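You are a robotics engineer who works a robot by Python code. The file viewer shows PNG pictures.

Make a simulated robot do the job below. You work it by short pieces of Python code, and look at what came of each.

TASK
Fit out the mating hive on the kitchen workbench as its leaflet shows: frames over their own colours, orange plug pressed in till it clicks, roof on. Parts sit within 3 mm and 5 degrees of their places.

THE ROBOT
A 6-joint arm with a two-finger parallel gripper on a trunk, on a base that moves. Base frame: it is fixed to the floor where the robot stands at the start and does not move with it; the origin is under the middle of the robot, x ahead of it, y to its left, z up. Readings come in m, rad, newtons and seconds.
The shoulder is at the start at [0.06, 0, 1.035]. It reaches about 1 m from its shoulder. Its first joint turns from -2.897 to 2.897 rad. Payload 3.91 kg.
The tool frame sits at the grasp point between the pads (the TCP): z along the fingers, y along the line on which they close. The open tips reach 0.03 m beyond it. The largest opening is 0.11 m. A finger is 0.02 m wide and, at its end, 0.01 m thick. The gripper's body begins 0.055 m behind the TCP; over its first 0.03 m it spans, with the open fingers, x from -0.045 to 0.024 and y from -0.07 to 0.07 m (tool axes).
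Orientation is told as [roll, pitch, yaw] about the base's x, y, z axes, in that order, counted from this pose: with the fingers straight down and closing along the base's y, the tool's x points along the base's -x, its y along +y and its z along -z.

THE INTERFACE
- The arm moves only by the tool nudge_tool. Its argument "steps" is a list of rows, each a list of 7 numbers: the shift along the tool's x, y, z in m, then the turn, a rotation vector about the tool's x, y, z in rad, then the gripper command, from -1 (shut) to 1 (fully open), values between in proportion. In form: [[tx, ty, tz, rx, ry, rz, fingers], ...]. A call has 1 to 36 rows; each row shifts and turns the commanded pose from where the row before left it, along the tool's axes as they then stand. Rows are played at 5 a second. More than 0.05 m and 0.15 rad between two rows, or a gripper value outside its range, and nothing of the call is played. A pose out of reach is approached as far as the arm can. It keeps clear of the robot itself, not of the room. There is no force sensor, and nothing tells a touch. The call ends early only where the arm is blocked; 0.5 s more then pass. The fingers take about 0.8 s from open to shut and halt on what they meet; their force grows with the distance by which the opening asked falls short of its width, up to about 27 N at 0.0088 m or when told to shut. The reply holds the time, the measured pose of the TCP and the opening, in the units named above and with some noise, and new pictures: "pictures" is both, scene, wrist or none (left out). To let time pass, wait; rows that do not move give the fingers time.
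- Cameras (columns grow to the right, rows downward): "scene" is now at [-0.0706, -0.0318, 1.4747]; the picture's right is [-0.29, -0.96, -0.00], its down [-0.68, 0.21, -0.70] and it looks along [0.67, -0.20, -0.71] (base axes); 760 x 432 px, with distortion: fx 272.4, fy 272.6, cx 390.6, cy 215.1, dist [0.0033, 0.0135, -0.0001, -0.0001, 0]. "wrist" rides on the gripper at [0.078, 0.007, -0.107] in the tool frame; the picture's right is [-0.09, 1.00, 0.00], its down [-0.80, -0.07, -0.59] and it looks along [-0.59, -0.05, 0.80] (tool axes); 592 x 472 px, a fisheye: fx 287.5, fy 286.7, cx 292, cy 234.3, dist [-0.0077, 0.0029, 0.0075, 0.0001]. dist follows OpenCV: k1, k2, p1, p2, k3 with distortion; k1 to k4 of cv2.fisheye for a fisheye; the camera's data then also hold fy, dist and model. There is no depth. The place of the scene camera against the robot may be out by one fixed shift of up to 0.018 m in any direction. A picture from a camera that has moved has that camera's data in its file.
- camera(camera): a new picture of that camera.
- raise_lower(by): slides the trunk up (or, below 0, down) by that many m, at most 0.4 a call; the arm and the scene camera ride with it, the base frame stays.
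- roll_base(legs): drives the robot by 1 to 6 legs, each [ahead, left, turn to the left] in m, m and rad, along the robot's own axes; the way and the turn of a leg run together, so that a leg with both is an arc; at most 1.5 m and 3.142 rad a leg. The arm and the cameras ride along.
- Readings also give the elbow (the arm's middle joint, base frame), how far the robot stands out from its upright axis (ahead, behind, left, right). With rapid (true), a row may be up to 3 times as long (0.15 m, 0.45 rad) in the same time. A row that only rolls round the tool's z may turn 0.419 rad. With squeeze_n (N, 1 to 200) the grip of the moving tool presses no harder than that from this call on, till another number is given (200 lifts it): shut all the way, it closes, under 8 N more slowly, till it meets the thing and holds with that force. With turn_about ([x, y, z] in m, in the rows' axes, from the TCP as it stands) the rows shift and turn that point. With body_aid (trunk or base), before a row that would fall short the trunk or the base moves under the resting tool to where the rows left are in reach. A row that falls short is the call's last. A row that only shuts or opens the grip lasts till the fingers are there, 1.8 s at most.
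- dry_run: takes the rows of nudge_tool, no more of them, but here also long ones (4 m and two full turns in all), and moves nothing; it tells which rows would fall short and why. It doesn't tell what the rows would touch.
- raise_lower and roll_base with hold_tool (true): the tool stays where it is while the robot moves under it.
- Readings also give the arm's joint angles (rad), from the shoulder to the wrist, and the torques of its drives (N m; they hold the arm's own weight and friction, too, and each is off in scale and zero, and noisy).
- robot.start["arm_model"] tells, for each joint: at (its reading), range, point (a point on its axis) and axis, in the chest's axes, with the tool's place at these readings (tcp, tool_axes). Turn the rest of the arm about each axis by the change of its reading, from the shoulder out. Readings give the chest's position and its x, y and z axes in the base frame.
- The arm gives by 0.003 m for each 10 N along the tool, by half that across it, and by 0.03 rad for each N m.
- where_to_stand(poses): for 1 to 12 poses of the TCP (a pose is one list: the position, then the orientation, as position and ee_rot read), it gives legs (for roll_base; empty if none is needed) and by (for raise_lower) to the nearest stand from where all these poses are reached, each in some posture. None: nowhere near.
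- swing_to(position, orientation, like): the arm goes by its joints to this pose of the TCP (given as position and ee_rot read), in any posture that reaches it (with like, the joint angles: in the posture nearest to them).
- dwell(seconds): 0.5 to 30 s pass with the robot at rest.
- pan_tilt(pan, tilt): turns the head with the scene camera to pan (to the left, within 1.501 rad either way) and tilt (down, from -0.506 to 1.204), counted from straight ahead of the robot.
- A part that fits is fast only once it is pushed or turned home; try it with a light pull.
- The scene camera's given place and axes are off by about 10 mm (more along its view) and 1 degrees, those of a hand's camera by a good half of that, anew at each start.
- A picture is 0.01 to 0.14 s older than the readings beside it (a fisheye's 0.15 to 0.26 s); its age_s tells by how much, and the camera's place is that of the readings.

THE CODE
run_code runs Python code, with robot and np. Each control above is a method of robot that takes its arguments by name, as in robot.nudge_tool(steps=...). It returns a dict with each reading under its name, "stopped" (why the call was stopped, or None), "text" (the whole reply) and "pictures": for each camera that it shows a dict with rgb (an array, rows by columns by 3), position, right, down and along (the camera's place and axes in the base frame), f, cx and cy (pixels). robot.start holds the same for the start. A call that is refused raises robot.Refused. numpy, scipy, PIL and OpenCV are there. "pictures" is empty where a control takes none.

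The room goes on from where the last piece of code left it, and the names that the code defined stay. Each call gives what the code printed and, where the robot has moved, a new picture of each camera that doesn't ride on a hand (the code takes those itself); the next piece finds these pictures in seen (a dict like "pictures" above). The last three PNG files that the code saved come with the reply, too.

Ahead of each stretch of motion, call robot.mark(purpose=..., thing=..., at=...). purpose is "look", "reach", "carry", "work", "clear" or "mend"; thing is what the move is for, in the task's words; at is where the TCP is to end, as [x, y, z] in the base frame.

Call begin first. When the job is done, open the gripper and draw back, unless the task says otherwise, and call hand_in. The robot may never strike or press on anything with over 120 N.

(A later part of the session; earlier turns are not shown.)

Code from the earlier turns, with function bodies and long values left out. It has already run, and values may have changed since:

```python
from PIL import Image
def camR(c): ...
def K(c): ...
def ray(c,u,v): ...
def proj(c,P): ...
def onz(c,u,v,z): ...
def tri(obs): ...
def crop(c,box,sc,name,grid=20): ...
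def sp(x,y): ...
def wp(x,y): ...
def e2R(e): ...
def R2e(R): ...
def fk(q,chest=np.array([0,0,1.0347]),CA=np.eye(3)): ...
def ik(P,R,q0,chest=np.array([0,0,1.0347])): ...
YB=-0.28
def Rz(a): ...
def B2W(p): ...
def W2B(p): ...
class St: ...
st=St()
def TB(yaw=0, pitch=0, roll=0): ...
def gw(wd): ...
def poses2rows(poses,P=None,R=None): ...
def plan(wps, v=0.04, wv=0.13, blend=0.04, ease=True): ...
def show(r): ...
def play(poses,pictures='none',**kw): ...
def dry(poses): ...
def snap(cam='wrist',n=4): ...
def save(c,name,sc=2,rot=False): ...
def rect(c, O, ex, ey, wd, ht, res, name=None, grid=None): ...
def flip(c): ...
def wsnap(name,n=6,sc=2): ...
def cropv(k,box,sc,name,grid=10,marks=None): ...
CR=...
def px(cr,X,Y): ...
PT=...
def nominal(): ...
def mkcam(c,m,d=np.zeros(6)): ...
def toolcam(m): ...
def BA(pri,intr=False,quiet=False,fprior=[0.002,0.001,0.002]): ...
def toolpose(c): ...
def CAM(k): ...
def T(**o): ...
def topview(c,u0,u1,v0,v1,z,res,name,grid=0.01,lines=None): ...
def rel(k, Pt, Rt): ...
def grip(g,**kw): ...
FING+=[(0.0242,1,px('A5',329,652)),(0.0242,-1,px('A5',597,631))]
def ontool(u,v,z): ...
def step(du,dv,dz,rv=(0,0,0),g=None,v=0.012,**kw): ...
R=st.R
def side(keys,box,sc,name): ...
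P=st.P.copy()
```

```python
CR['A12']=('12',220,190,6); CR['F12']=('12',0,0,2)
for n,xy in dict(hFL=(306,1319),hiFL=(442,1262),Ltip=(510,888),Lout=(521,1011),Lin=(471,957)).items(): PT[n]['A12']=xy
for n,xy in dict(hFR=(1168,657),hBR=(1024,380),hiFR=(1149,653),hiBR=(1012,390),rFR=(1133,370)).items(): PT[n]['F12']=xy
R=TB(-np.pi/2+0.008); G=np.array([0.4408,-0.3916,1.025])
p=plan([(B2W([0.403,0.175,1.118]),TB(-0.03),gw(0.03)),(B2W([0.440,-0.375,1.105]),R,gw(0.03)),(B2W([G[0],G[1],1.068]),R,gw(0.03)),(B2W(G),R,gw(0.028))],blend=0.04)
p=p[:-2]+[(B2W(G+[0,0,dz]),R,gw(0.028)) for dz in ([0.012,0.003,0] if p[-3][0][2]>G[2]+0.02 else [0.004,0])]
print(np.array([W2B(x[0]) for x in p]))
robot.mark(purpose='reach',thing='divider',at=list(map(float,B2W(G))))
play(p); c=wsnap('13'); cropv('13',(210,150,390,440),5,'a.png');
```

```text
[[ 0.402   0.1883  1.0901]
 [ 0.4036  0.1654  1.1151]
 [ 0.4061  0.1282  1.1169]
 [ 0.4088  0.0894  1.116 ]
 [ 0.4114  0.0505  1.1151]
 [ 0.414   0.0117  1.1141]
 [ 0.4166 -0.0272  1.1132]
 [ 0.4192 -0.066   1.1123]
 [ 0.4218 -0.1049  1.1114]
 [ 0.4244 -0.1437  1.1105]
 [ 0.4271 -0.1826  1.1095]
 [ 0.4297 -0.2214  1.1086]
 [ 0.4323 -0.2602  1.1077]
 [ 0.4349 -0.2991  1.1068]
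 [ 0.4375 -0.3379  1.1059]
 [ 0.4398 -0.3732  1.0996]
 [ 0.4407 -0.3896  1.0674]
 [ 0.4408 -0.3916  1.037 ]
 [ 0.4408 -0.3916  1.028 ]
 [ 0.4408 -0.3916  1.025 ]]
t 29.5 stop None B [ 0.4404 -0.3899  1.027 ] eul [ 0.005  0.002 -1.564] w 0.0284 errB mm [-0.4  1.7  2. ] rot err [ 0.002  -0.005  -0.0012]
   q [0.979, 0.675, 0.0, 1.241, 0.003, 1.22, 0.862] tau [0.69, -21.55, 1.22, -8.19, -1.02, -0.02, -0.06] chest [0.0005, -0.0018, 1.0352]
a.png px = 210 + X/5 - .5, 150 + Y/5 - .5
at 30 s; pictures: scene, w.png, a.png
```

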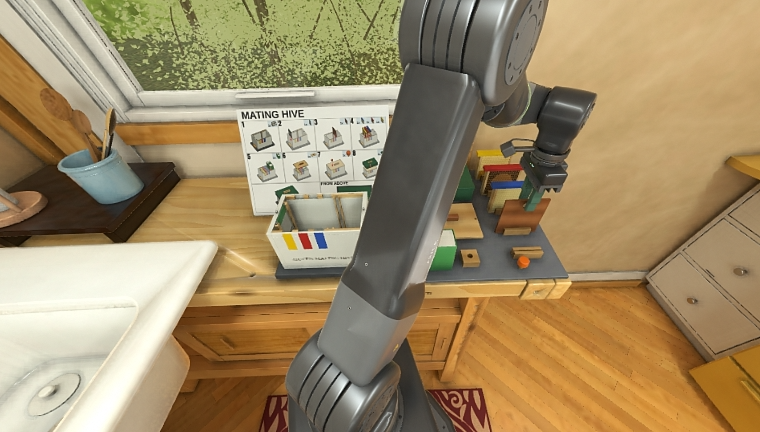

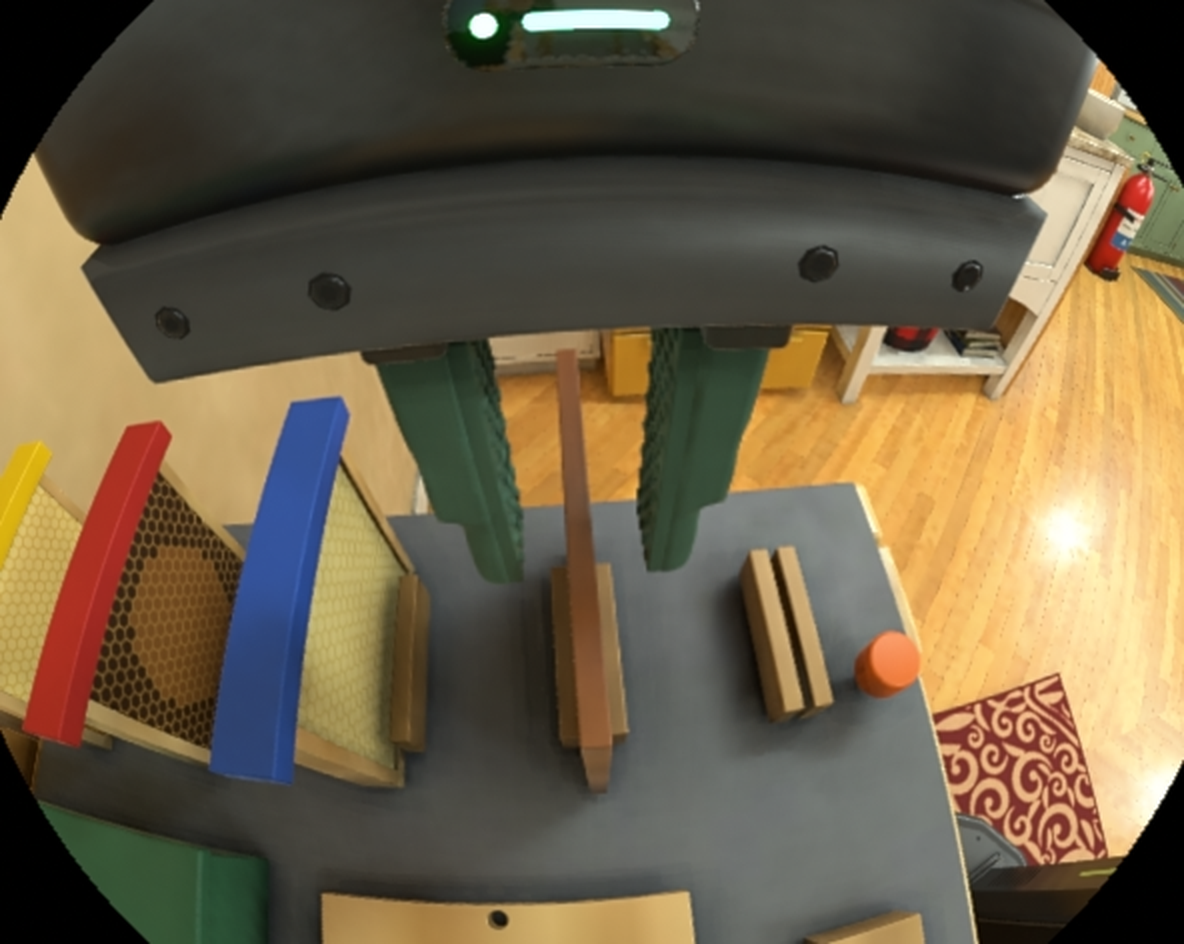

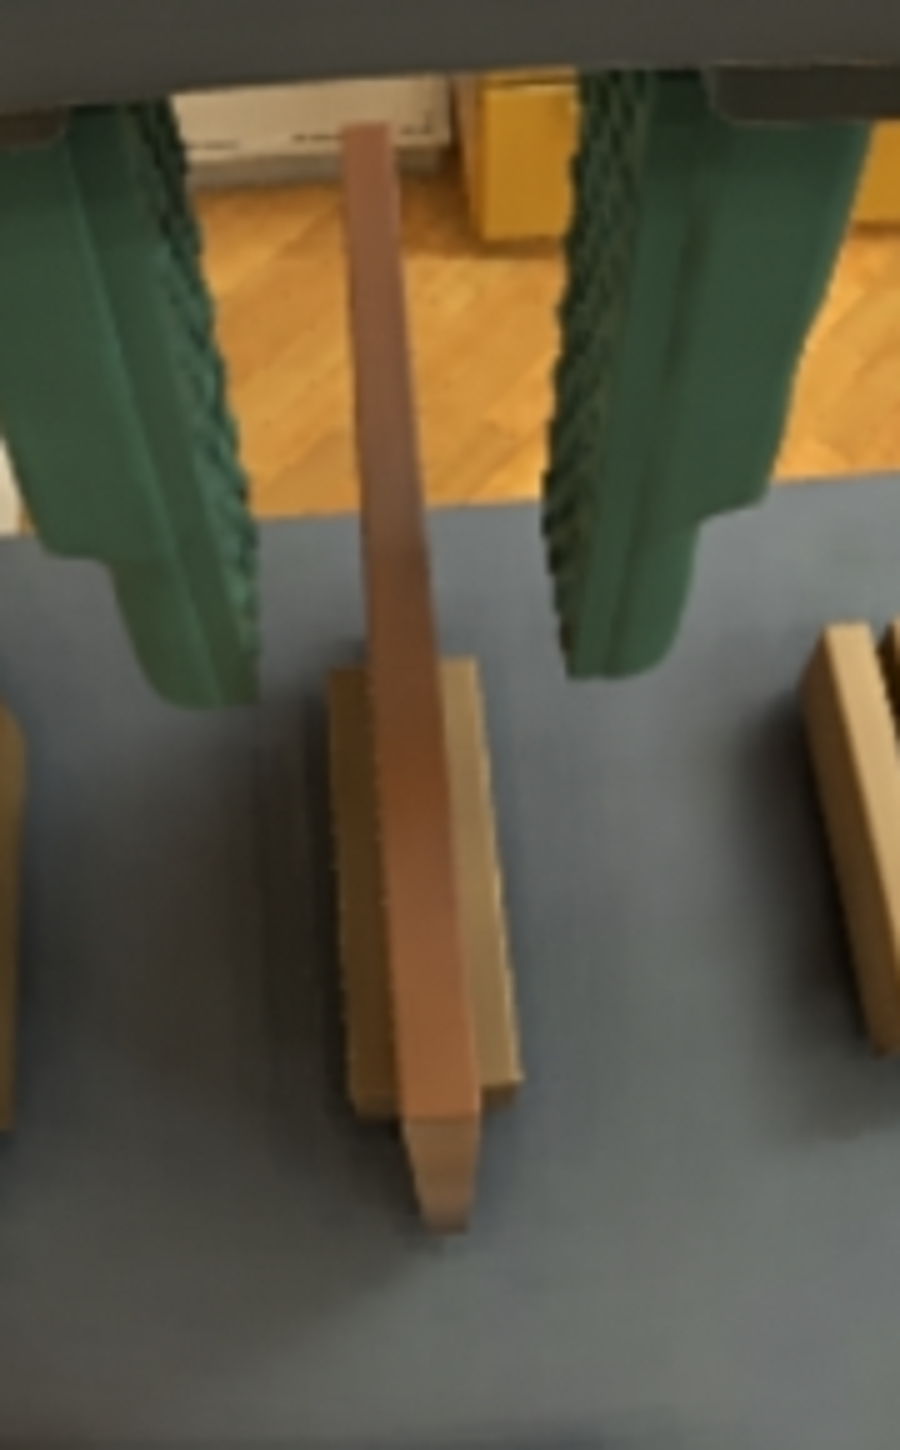

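```python
CR['A13']=('13',210,150,5); CR['F13']=('13',0,0,2)
PT['dBL']['A13']=(402,1117); PT['dBR']['A13']=(342,124)
for n,xy in dict(bRh=(498.5,919),bBR=(322,893),bFR=(690,891.5),blBL=(210,770),blBR=(291,403),plug=(893,657)).items(): PT[n]['F13']=xy
PT['dbot']=dict(A4=(786,833),A1=(1040,947),A13=(467,1233),F5=(415,795))
PT['rdBL']=dict(A0=(900,90),A1=(965,243),A2=(1073,347),B3=(655,222),B8=(663,211),F13=(24,733),F7=(19,737))
PT['rdBR']=dict(A0=(1331,152),A1=(1282,231),A2=(1298,245),B3=(835,233),F13=(128,427),F7=(89,509),F5=(30,449))
PT['yBL']=dict(A2=(888,200),B8=(543,55))
PT['yBR']=dict(A2=(1114,127),A1=(1176,75),B8=(717,77),B3=(728,108),F13=(20,446))
FING+=[(0.0284,1,px('A13',259,703)),(0.0284,-1,px('A13',567,678))]
m,D,X=BA({'*':(5e-4,2.5e-3),'1':(.001,.004)},quiet=True)
tc=toolcam(m); Pt,Rt=CAM('13')['tool']; print('tool',W2B(Pt),R2e(Rz(-YB)@Rt))
for n in ['dBL','dBR','dbot','blBL','blBR','rdBL','rdBR','yBL','yBR','hFL','hFR','hBR','ribL','ribR']: print(n,W2B(X[n]),Rt.T@(X[n]-Pt))
for nm,xy,z in [('nearL',(402,1117),.012),('nearR',(479,1114),.012),('farL',(342,124),.012),('farR',(389,122),.012),('botL',(427,1235),.127),('botR',(467,1233),.127)]: print(nm,ontool(*px('A13',*xy)[1:],z))
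```

```text
cost 175.7 285 m [-0.007  -0.0033  0.0124  0.0014  0.0003  0.0005] sd [0.0005 0.0002 0.0011 0.0012 0.0017 0.0013] fg [0.0105 0.0006 0.0278] I [-0.  0.  0.]
    [('eTL', array([ 0.3663, -0.3569,  1.0123])), ('eTR', array([ 0.3663, -0.4259,  1.013 ])), ('hFL', array([0.3366, 0.2107, 1.0339])), ('hFR', array([0.3372, 0.0018, 1.0342]))]
tool [ 0.4404 -0.3909  1.0261] [ 0.0043  0.0006 -1.5642]
dBL [ 0.4441 -0.3377  1.012 ] [0.0531 0.004  0.0142]
dBR [ 0.444  -0.4443  1.0133] [-0.0535  0.0031  0.0129]
dbot [ 0.4379 -0.3378  0.8975] [ 0.053  -0.0027  0.1286]
blBL [ 0.5355 -0.3313  0.9958] [0.059  0.0954 0.0308]
blBR [ 0.5356 -0.4505  0.9964] [-0.0603  0.0947  0.0301]
rdBL [ 0.6145 -0.3303  0.9959] [0.0594 0.1744 0.0311]
rdBR [ 0.6154 -0.4509  0.9957] [-0.0612  0.1744  0.0312]
yBL [ 0.6887 -0.3238  0.9993] [0.0655 0.2487 0.028 ]
yBR [ 0.6948 -0.4504  0.9956] [-0.0612  0.2539  0.0316]
hFL [0.3366 0.2107 1.0339] [ 0.6023 -0.0998 -0.0079]
hFR [0.3372 0.0018 1.0342] [ 0.3933 -0.1005 -0.0082]
hBR [0.4665 0.0013 1.0333] [ 0.392   0.0288 -0.0068]
ribL [0.3499 0.0824 1.0317] [ 0.4739 -0.0873 -0.0056]
ribR [0.3499 0.0707 1.032 ] [ 0.4622 -0.0874 -0.0059]
nearL [0.0536 0.0039 0.012 ]
nearR [ 0.0538 -0.0017  0.012 ]
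farL [-0.0526  0.0031  0.012 ]
farR [-0.0524 -0.0023  0.012 ]
botL [0.0536 0.0034 0.127 ]
botR [ 0.0538 -0.0025  0.127 ]
at 30 s; pictures: none, as the robot has not moved
```

```python
P=st.P+B2W([0.0006,0,0]); play([(P,st.R,gw(0.018)),(P,st.R,-1.0)])
assert st.last['gripper_width']>0.002
R=TB(0.004); H=np.array([0.4016,0.0757,1.168])
robot.mark(purpose='carry',thing='divider',at=list(map(float,B2W([H[0],H[1],1.043]))))
b=W2B(st.P)
p=plan([(B2W(b+[0,0,0.075]),st.R,-1),(B2W([0.435,-0.33,1.188]),TB(-1.3),-1),(B2W([0.402,0.045,1.19]),R,-1),(B2W(H),R,-1)],blend=0.04)
print(np.array([W2B(x[0]) for x in p]))
play(p); c=wsnap('14',n=10); cropv('14',(140,230,420,430),5,'a.png'); cropv('14',(270,360,330,420),16,'c.png');
```

```text
t 30.5 stop None B [ 0.4409 -0.3899  1.0266] eul [ 0.003  0.002 -1.564] w 0.0051 errB mm [-0.5  1.7  1.6] rot err [ 0.002  -0.003  -0.0012]
   q [0.977, 0.677, 0.0, 1.239, 0.003, 1.222, 0.864] tau [0.86, -21.33, 1.36, -8.47, -0.9, 0.11, -0.13] chest [0.0005, -0.0019, 1.0352]
[[ 0.4414 -0.3916  1.0437]
 [ 0.4413 -0.3903  1.0807]
 [ 0.4402 -0.3796  1.1148]
 [ 0.4381 -0.3595  1.1458]
 [ 0.4357 -0.3366  1.1731]
 [ 0.433  -0.3076  1.1867]
 [ 0.43   -0.2732  1.1883]
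 [ 0.4269 -0.2382  1.1885]
 [ 0.4238 -0.2032  1.1887]
 [ 0.4208 -0.1682  1.1889]
 [ 0.4177 -0.1332  1.189 ]
 [ 0.4146 -0.0982  1.1892]
 [ 0.4115 -0.0632  1.1894]
 [ 0.4084 -0.0282  1.1896]
 [ 0.4054  0.0068  1.1898]
 [ 0.4025  0.0414  1.1881]
 [ 0.4017  0.065   1.1756]
 [ 0.4016  0.0757  1.168 ]]
t 35.3 stop None B [0.4011 0.079  1.1665] eul [-0.002 -0.003  0.001] w 0.0051 errB mm [-0.5  3.3 -1.5] rot err [-0.002 -0.003 -0.003]
   q [-0.089, 0.093, 0.0, 1.604, -0.002, 1.442, 0.368] tau [0.87, -7.58, 1.45, -9.91, -1.14, 0.11, -0.09] chest [0.0008, 0.0, 1.0353]
a.png px = 140 + X/5 - .5, 230 + Y/5 - .5
c.png px = 270 + X/16 - .5, 360 + Y/16 - .5
at 35 s; pictures: scene, w.png, a.png, c.png
```

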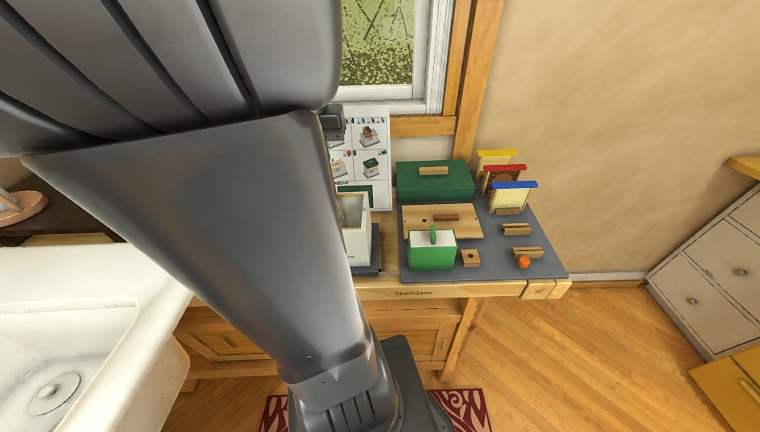

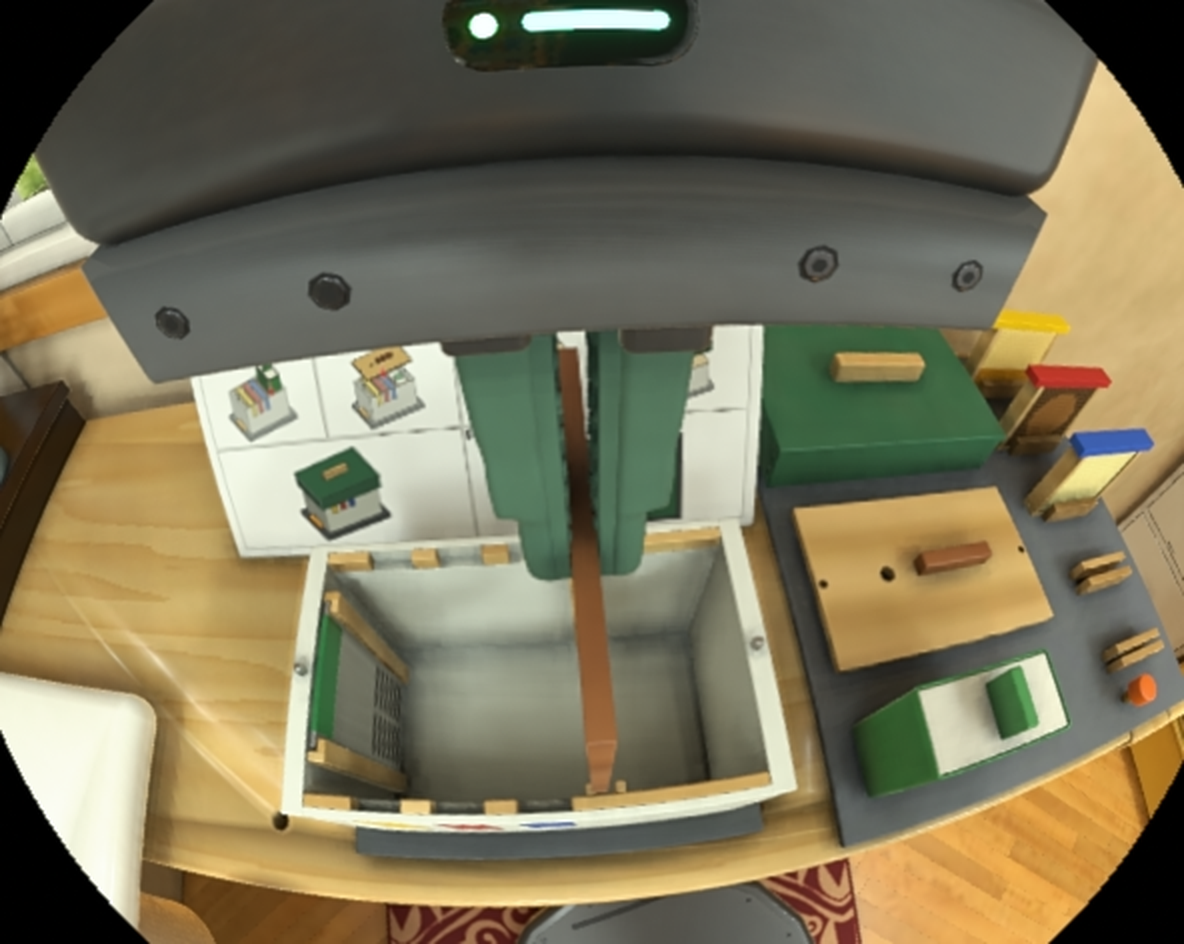

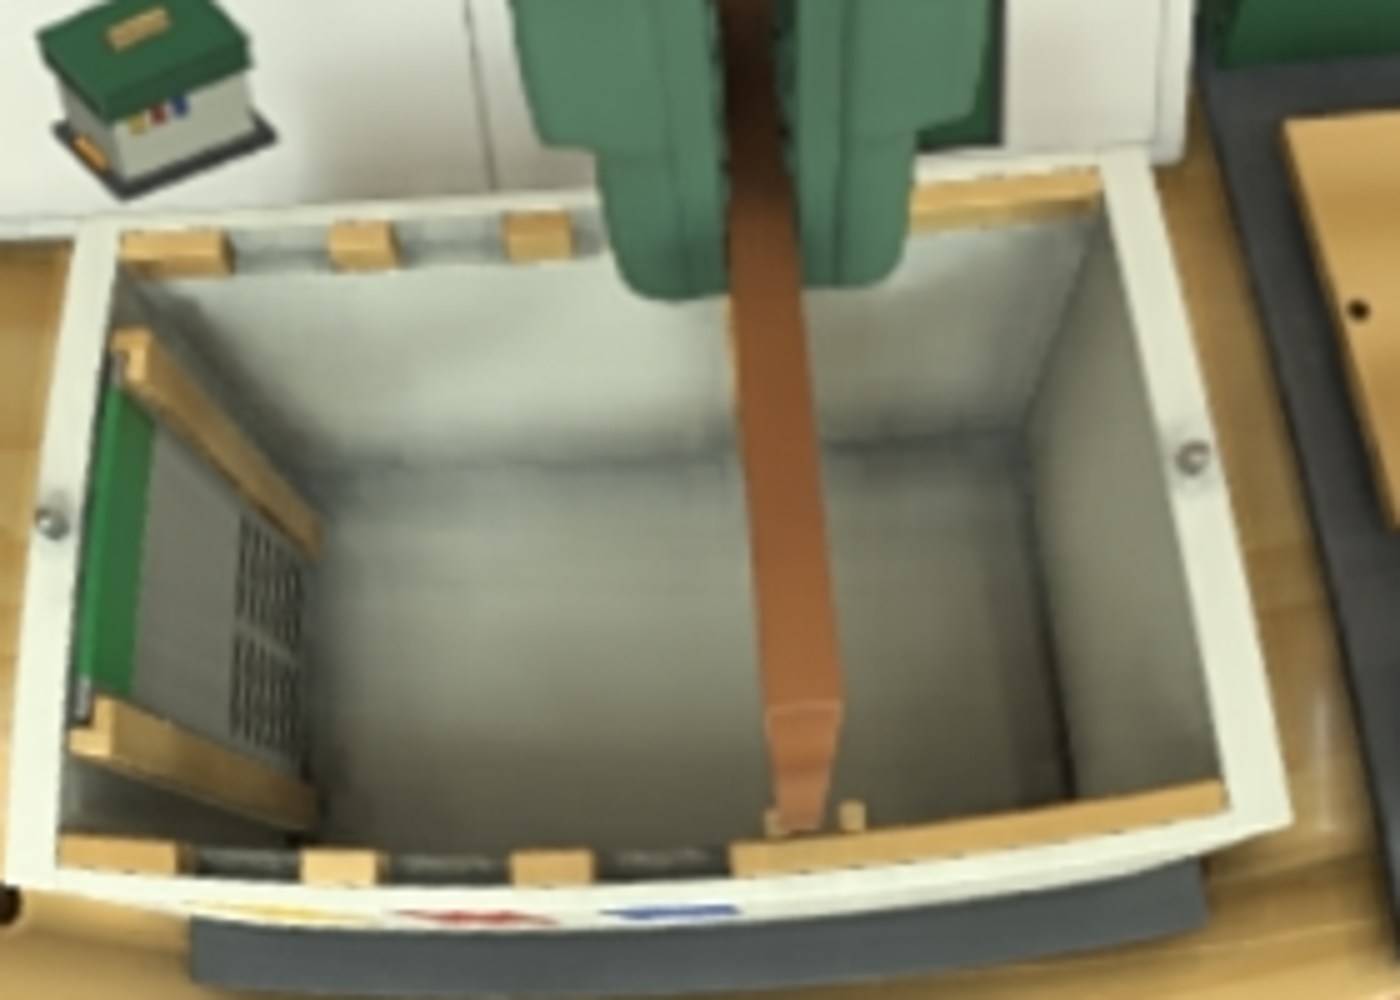

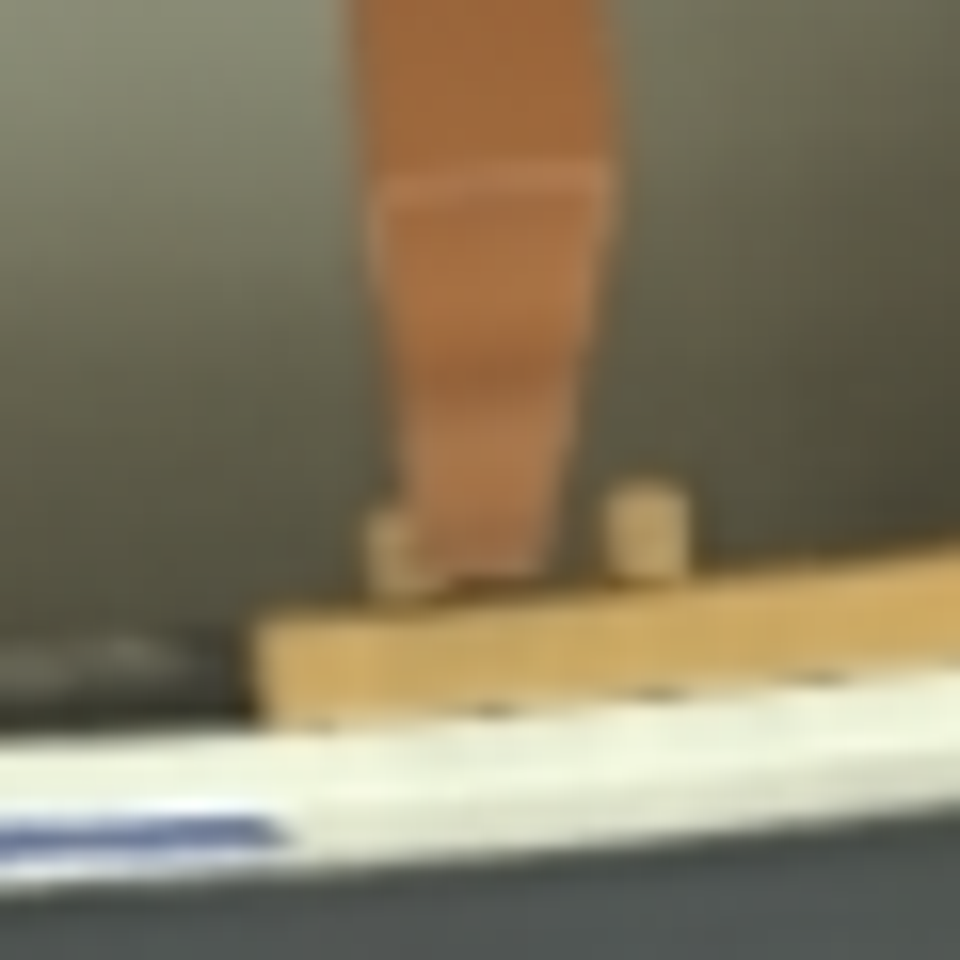

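```python
CR['A14']=('14',140,230,5); CR['C14']=('14',270,360,16); CR['F14']=('14',0,0,2)
for n,xy in dict(hFL=(4,880),hFR=(1293,821),hBR=(1145,148),hiFL=(57,864),hiFR=(1228,806),hiBR=(1101,167),pinL=(51,521),pinR=(1192,457),bLh=(1358,310),bBL=(1287,120)).items(): PT[n]['A14']=xy
PT['ribR']['C14']=(648,528)
for n,xy in dict(bMh=(887.5,574),bRh=(1021.5,549),bBR=(995,488),bFR=(1052.5,614),bFL=(840,667),rFR=(1005,435.5),fBR=(1044,653.5),fFR=(1066.5,723.5),fBL=(919.5,691),fFL=(940,776),plug=(1148,687)).items(): PT[n]['F14']=xy
PT['hBL']=dict(A14=(77,222),A12=(265,38))
m,D,X=BA({'*':(5e-4,2.5e-3),'1':(.001,.004)},quiet=True)
c=CAM('14'); tc=toolcam(m); Pt,Rt=c['tool']; print('tool',W2B(Pt),R2e(Rz(-YB)@Rt))
for n in ['hFL','hFR','hBR','hBL','hiFL','hiFR','hiBR','ribL','ribR']: print(n,W2B(X[n]))
nt=ontool(*px('C14',492,178)[1:],0.0142); nb=ontool(*px('C14',482,577)[1:],0.1288); print(nt,nb)
print('bottom near',W2B(Pt+Rt@nb),'far',W2B(Pt+Rt@(nb-[0.107,0,0])))
print('ledge',W2B(onz(c,*px('C14',482,597)[1:],1.0335)),'ribs',W2B(onz(c,*px('C14',408,550)[1:],1.032)),W2B(onz(c,*px('C14',648,528)[1:],1.032)))
topview(c,0.325,0.475,-0.01,0.22,1.0338,0.00015,'a.png');
```

```text
cost 214.5 330 m [-0.0069 -0.0033  0.0124  0.0015  0.0003  0.0007] sd [0.0005 0.0002 0.0011 0.0011 0.0017 0.0013] fg [0.0106 0.0006 0.0279] I [-0.  0.  0.]
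    [('eTL', array([ 0.3663, -0.3569,  1.0122])), ('eTR', array([ 0.3663, -0.4258,  1.0129])), ('hFL', array([0.3367, 0.2106, 1.0341])), ('hFR', array([0.3373, 0.0018, 1.0342]))]
tool [0.4003 0.0792 1.1677] [-0.0016 -0.0002  0.0019]
hFL [0.3367 0.2106 1.0341]
hFR [0.3373 0.0018 1.0342]
hBR [0.4664 0.0014 1.0333]
hBL [0.463  0.2103 1.0363]
hiFL [0.3407 0.2004 1.034 ]
hiFR [0.3416 0.0117 1.0338]
hiBR [0.4629 0.0113 1.0323]
ribL [0.35   0.0824 1.0318]
ribR [0.3499 0.0706 1.0321]
[0.0527 0.0001 0.0142] [ 0.0531 -0.0001  0.1288]
bottom near [0.3472 0.0788 1.0389] far [0.4542 0.079  1.0389]
ledge [0.3466 0.0788 1.0335] ribs [0.3494 0.0821 1.032 ] [0.3495 0.0705 1.032 ]
a.png v = 0.2200 - X*0.00015 ; u = 0.4750 - Y*0.00015
at 35 s; pictures: a.png
```

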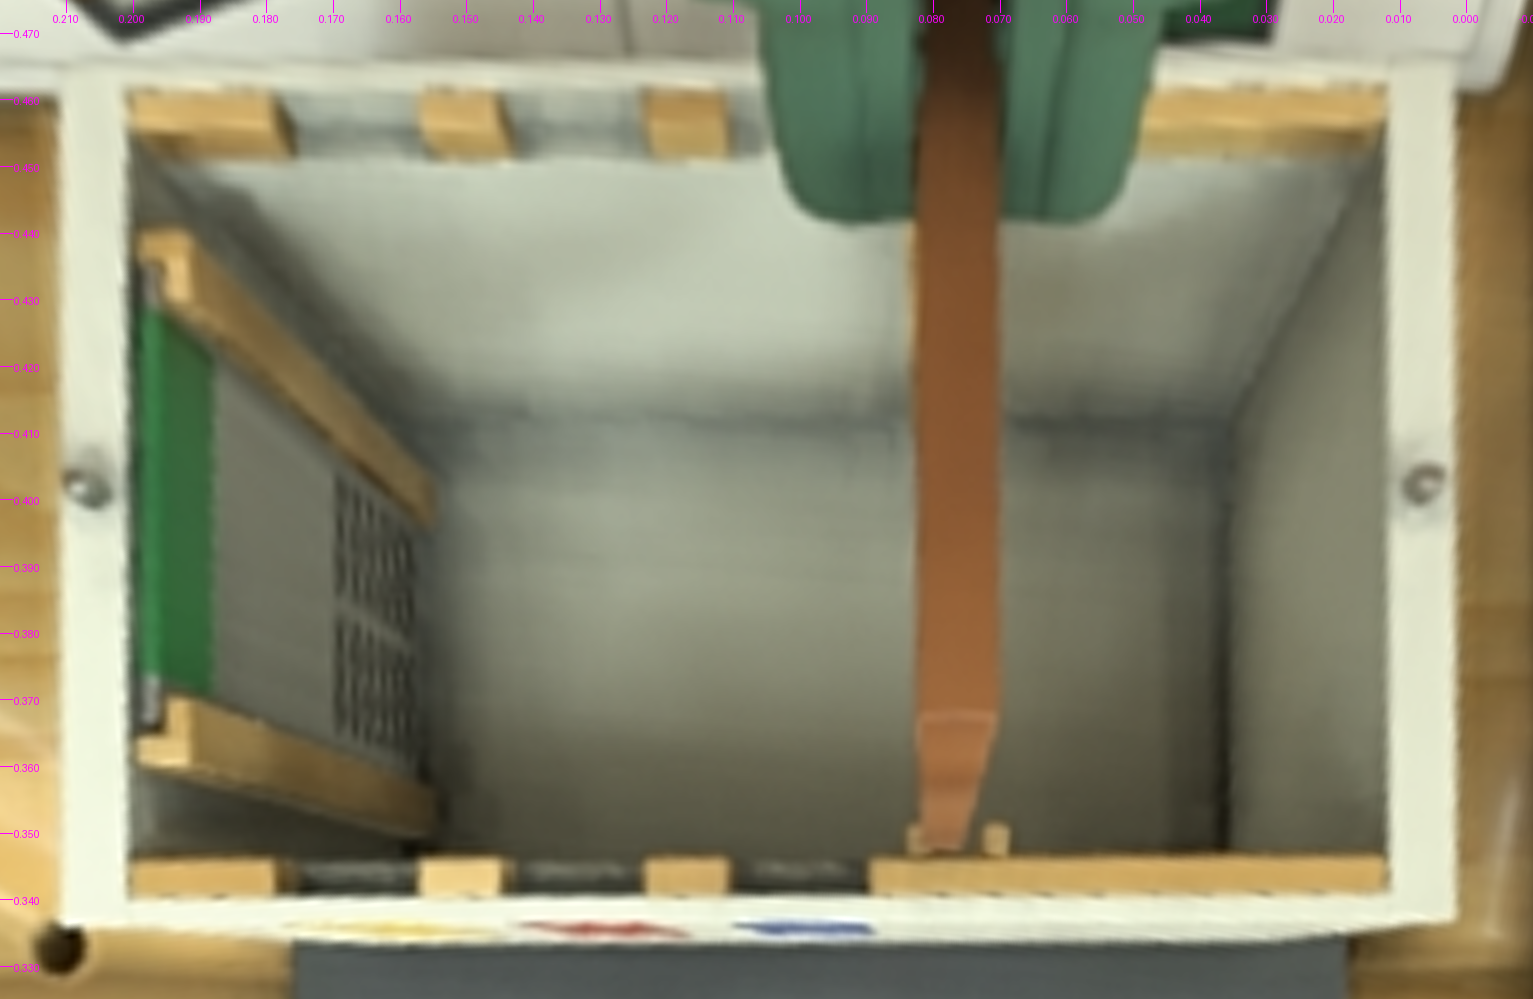

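```python
step(0.0008,-0.0025,-0.003,(0,0,0.001))
c=wsnap('15',n=10); side(['14','15'],(275,365,325,415),14,'c.png'); print(W2B(CAM('15')['tool'][0]))
```

```text
t 36.0 stop None B [0.4028 0.0759 1.1647] eul [-0.002 -0.003  0.001] w 0.0051 errB mm [ 0.4  2.7 -0.3] rot err [-0.002 -0.003 -0.004]
   q [-0.079, 0.098, 0.0, 1.607, -0.002, 1.435, 0.356] tau [1.26, -7.73, 1.22, -9.34, -1.06, -0.04, -0.15] chest [0.0007, 0.0, 1.0353]
None px = 275 + X/14 - .5, 365 + Y/14 - .5
None px = 275 + X/14 - .5, 365 + Y/14 - .5
[0.4026 0.0757 1.1647]
at 36 s; pictures: scene, w.png, c.png
```

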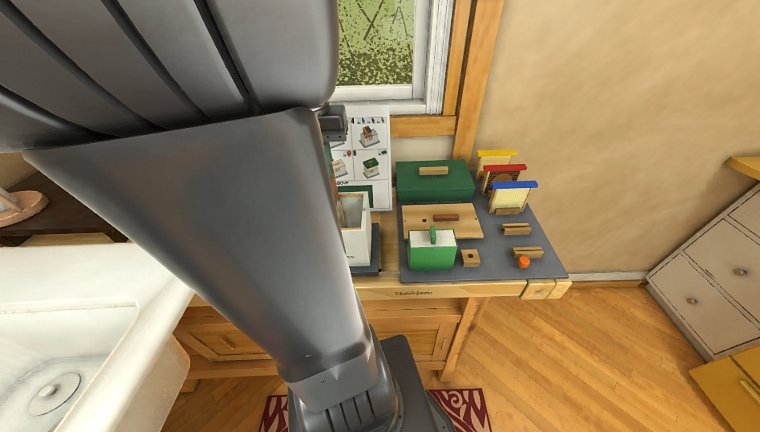

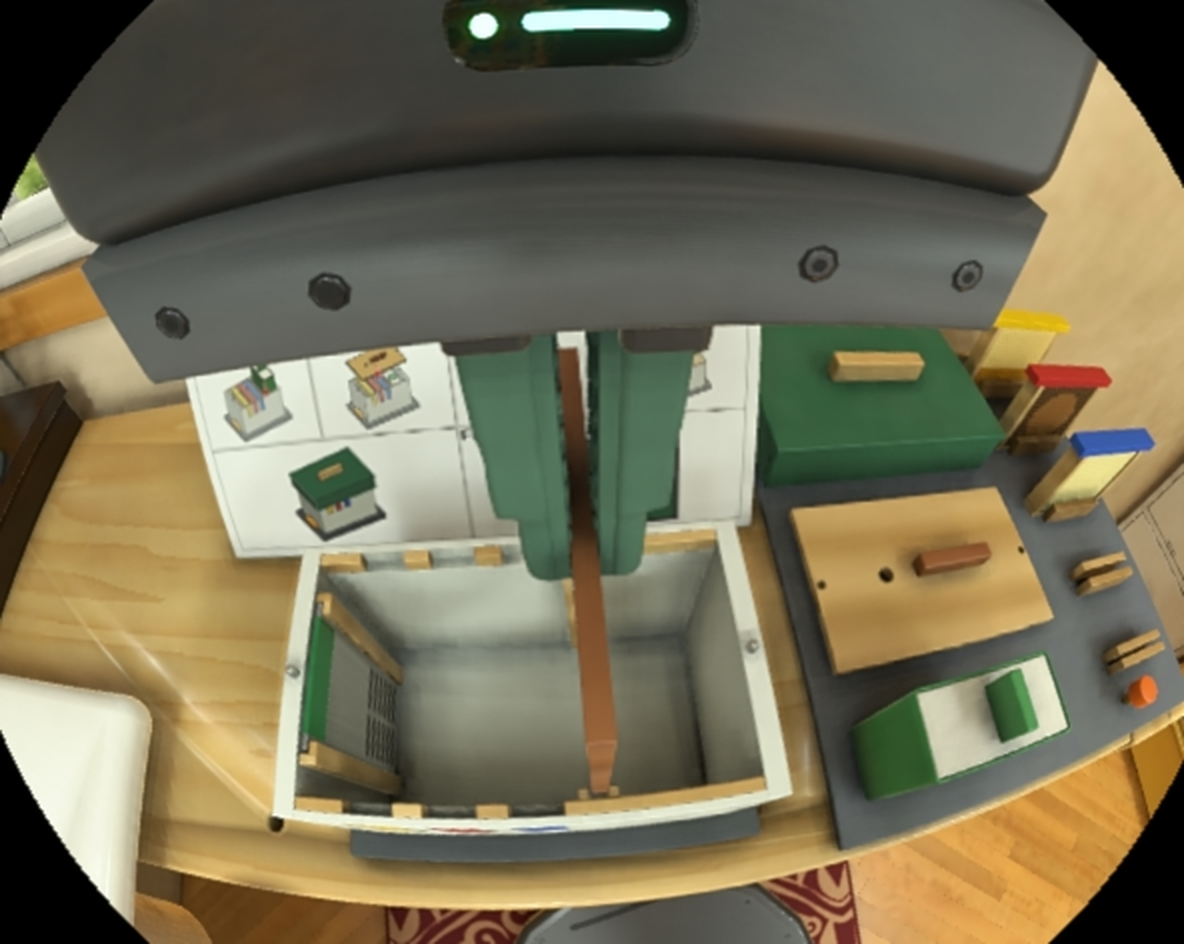

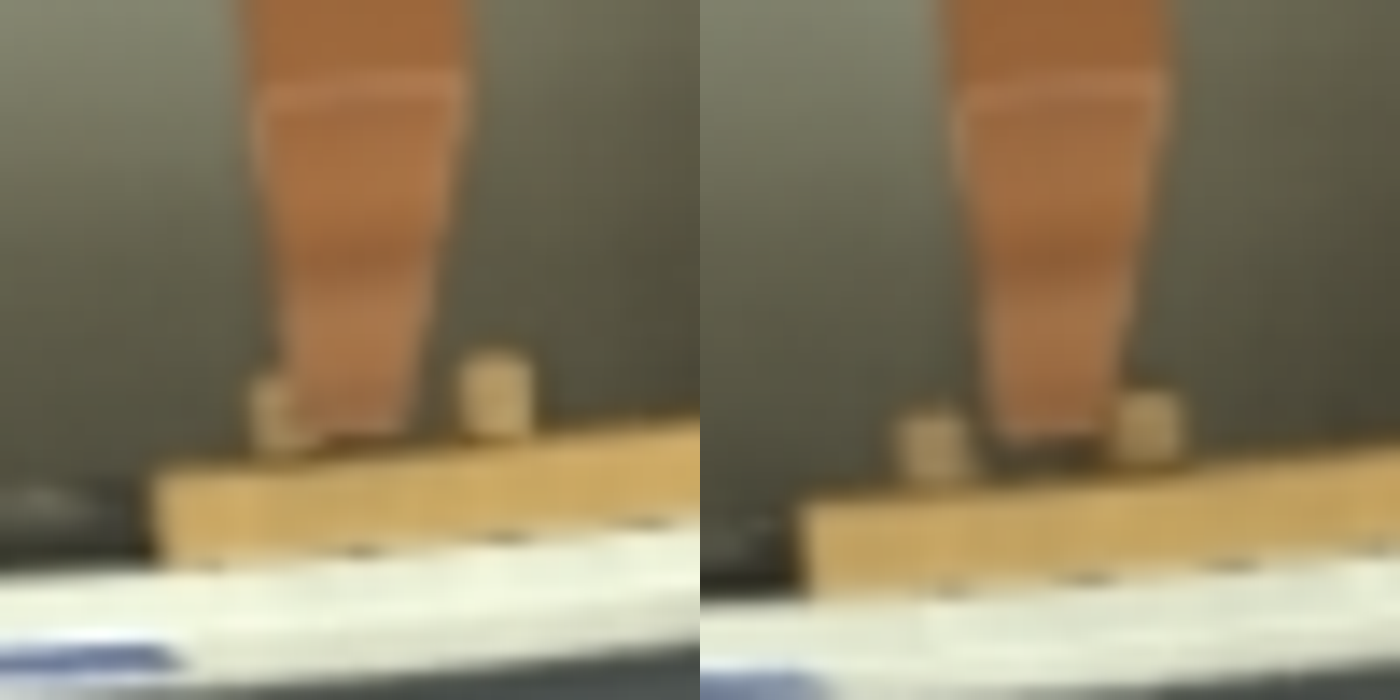

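```python
P=st.P+B2W([-0.0008,0.0006,0]); R=st.R
play([(P+[0,0,-0.001],R,-1),(P+[0,0,-0.004],R,-1),(P+[0,0,-0.008],R,-1),(P+[0,0,-0.012],R,-1)])
c=wsnap('16',n=8); side(['15','16'],(275,365,325,415),14,'c.png'); print(W2B(CAM('16')['tool'][0]))
```

```text
t 37.2 stop None B [0.401  0.0767 1.1533] eul [-0.002 -0.001  0.002] w 0.0051 errB mm [-0.6  2.9  0.3] rot err [-0.002 -0.001 -0.003]
   q [-0.079, 0.105, 0.0, 1.632, -0.002, 1.405, 0.358] tau [0.97, -7.47, 1.25, -9.56, -1.13, -0.17, -0.07] chest [0.0007, 0.0, 1.0353]
None px = 275 + X/14 - .5, 365 + Y/14 - .5
None px = 275 + X/14 - .5, 365 + Y/14 - .5
[0.4017 0.0767 1.1535]
at 37 s; pictures: scene, w.png, c.png
```

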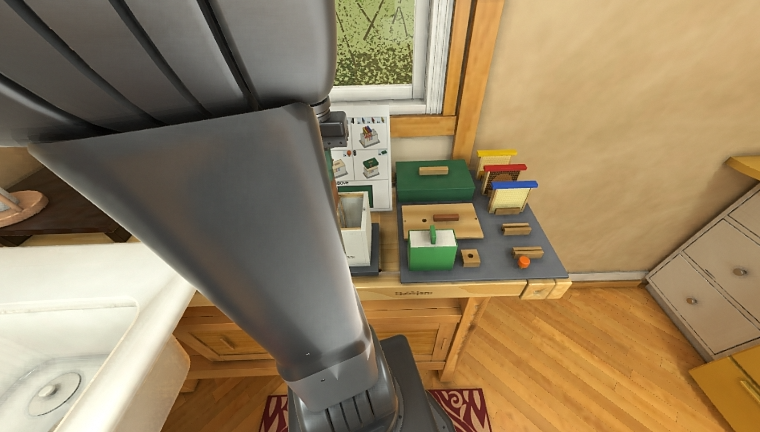

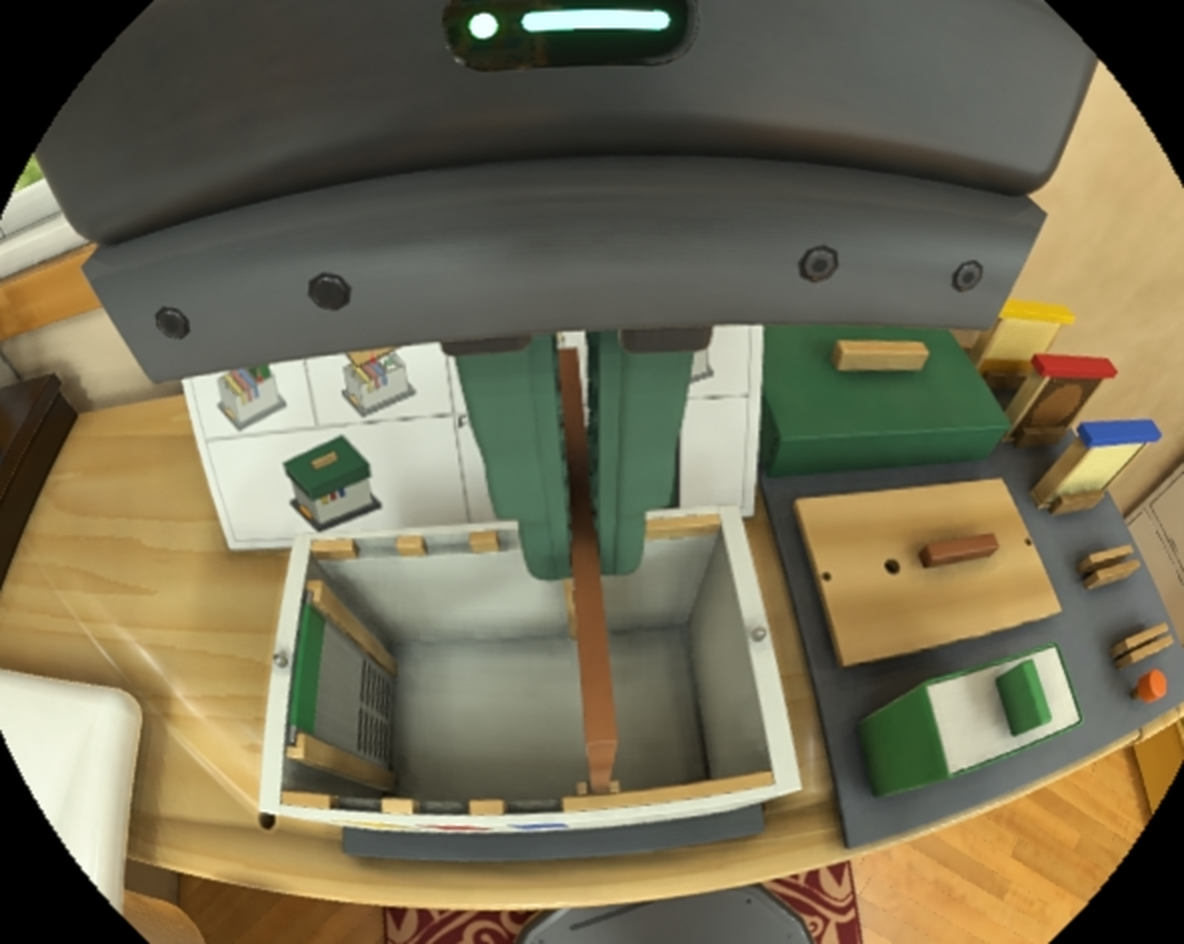

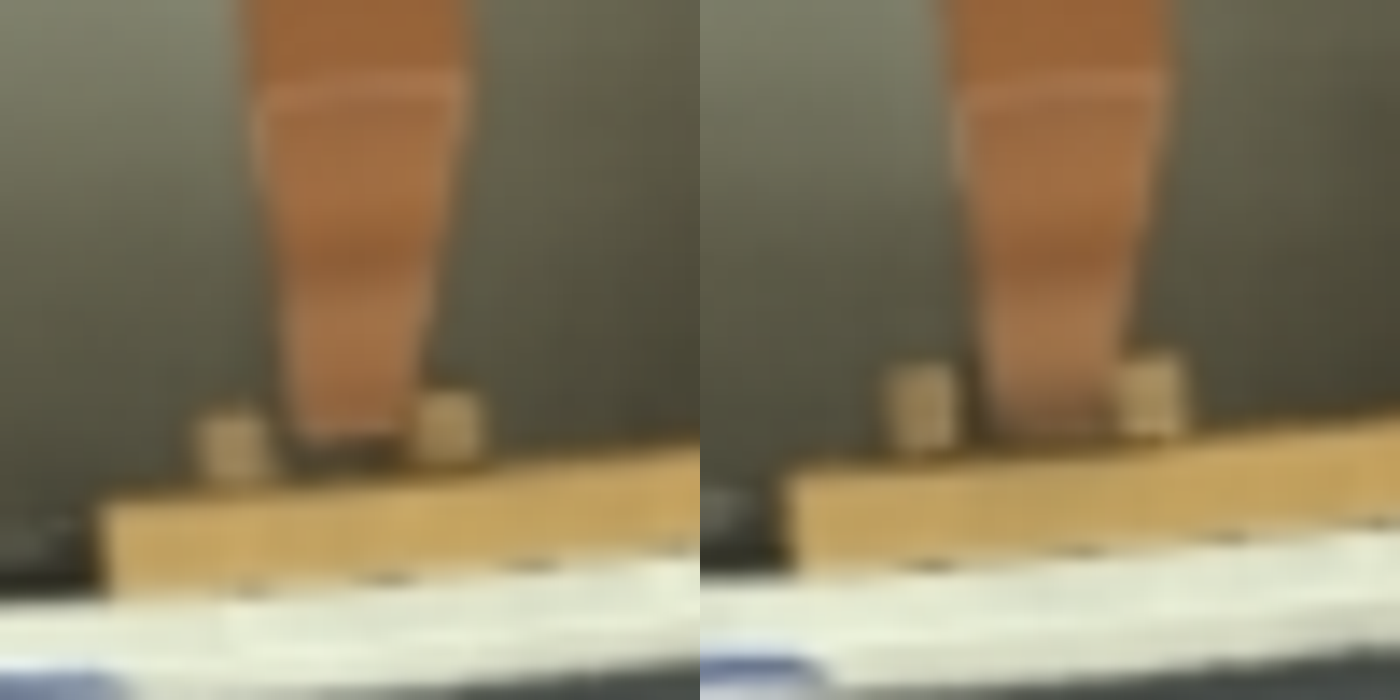

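```python
P=st.P+B2W([0,0.0007,0]); P[2]=1.0452
p=plan([(P+[0,0,0.003],st.R,-1)],v=0.018)+[(P,st.R,-1)]
play(p); c=wsnap('17',n=4)
robot.mark(purpose='clear',thing='divider',at=list(map(float,st.P)))
grip(gw(0.026)); c=wsnap('18',n=8); side(['17','18'],(250,160,350,410),6,'c.png');
```

```text
t 39.3 stop None B [0.4017 0.0759 1.0457] eul [-0.002 -0.003  0.002] w 0.0051 errB mm [0.1 1.4 0.5] rot err [-0.002 -0.003 -0.003]
   q [-0.079, 0.23, 0.0, 1.834, -0.002, 1.077, 0.358] tau [1.33, -9.16, 1.32, -9.07, -1.16, -0.65, -0.07] chest [0.0004, 0.0001, 1.0353]
t 40.1 stop None B [0.4031 0.0746 1.0444] eul [-0.002 -0.003  0.002] w 0.0257 errB mm [ 1.5  0.1 -0.8] rot err [-0.002 -0.003 -0.003]
   q [-0.079, 0.232, 0.0, 1.833, -0.002, 1.075, 0.358] tau [0.91, -10.19, 1.3, -7.75, -0.91, 0.1, -0.08] chest [0.001, 0.0, 1.0353]
None px = 250 + X/6 - .5, 160 + Y/6 - .5
None px = 250 + X/6 - .5, 160 + Y/6 - .5
at 40 s; pictures: scene, w.png, c.png
```

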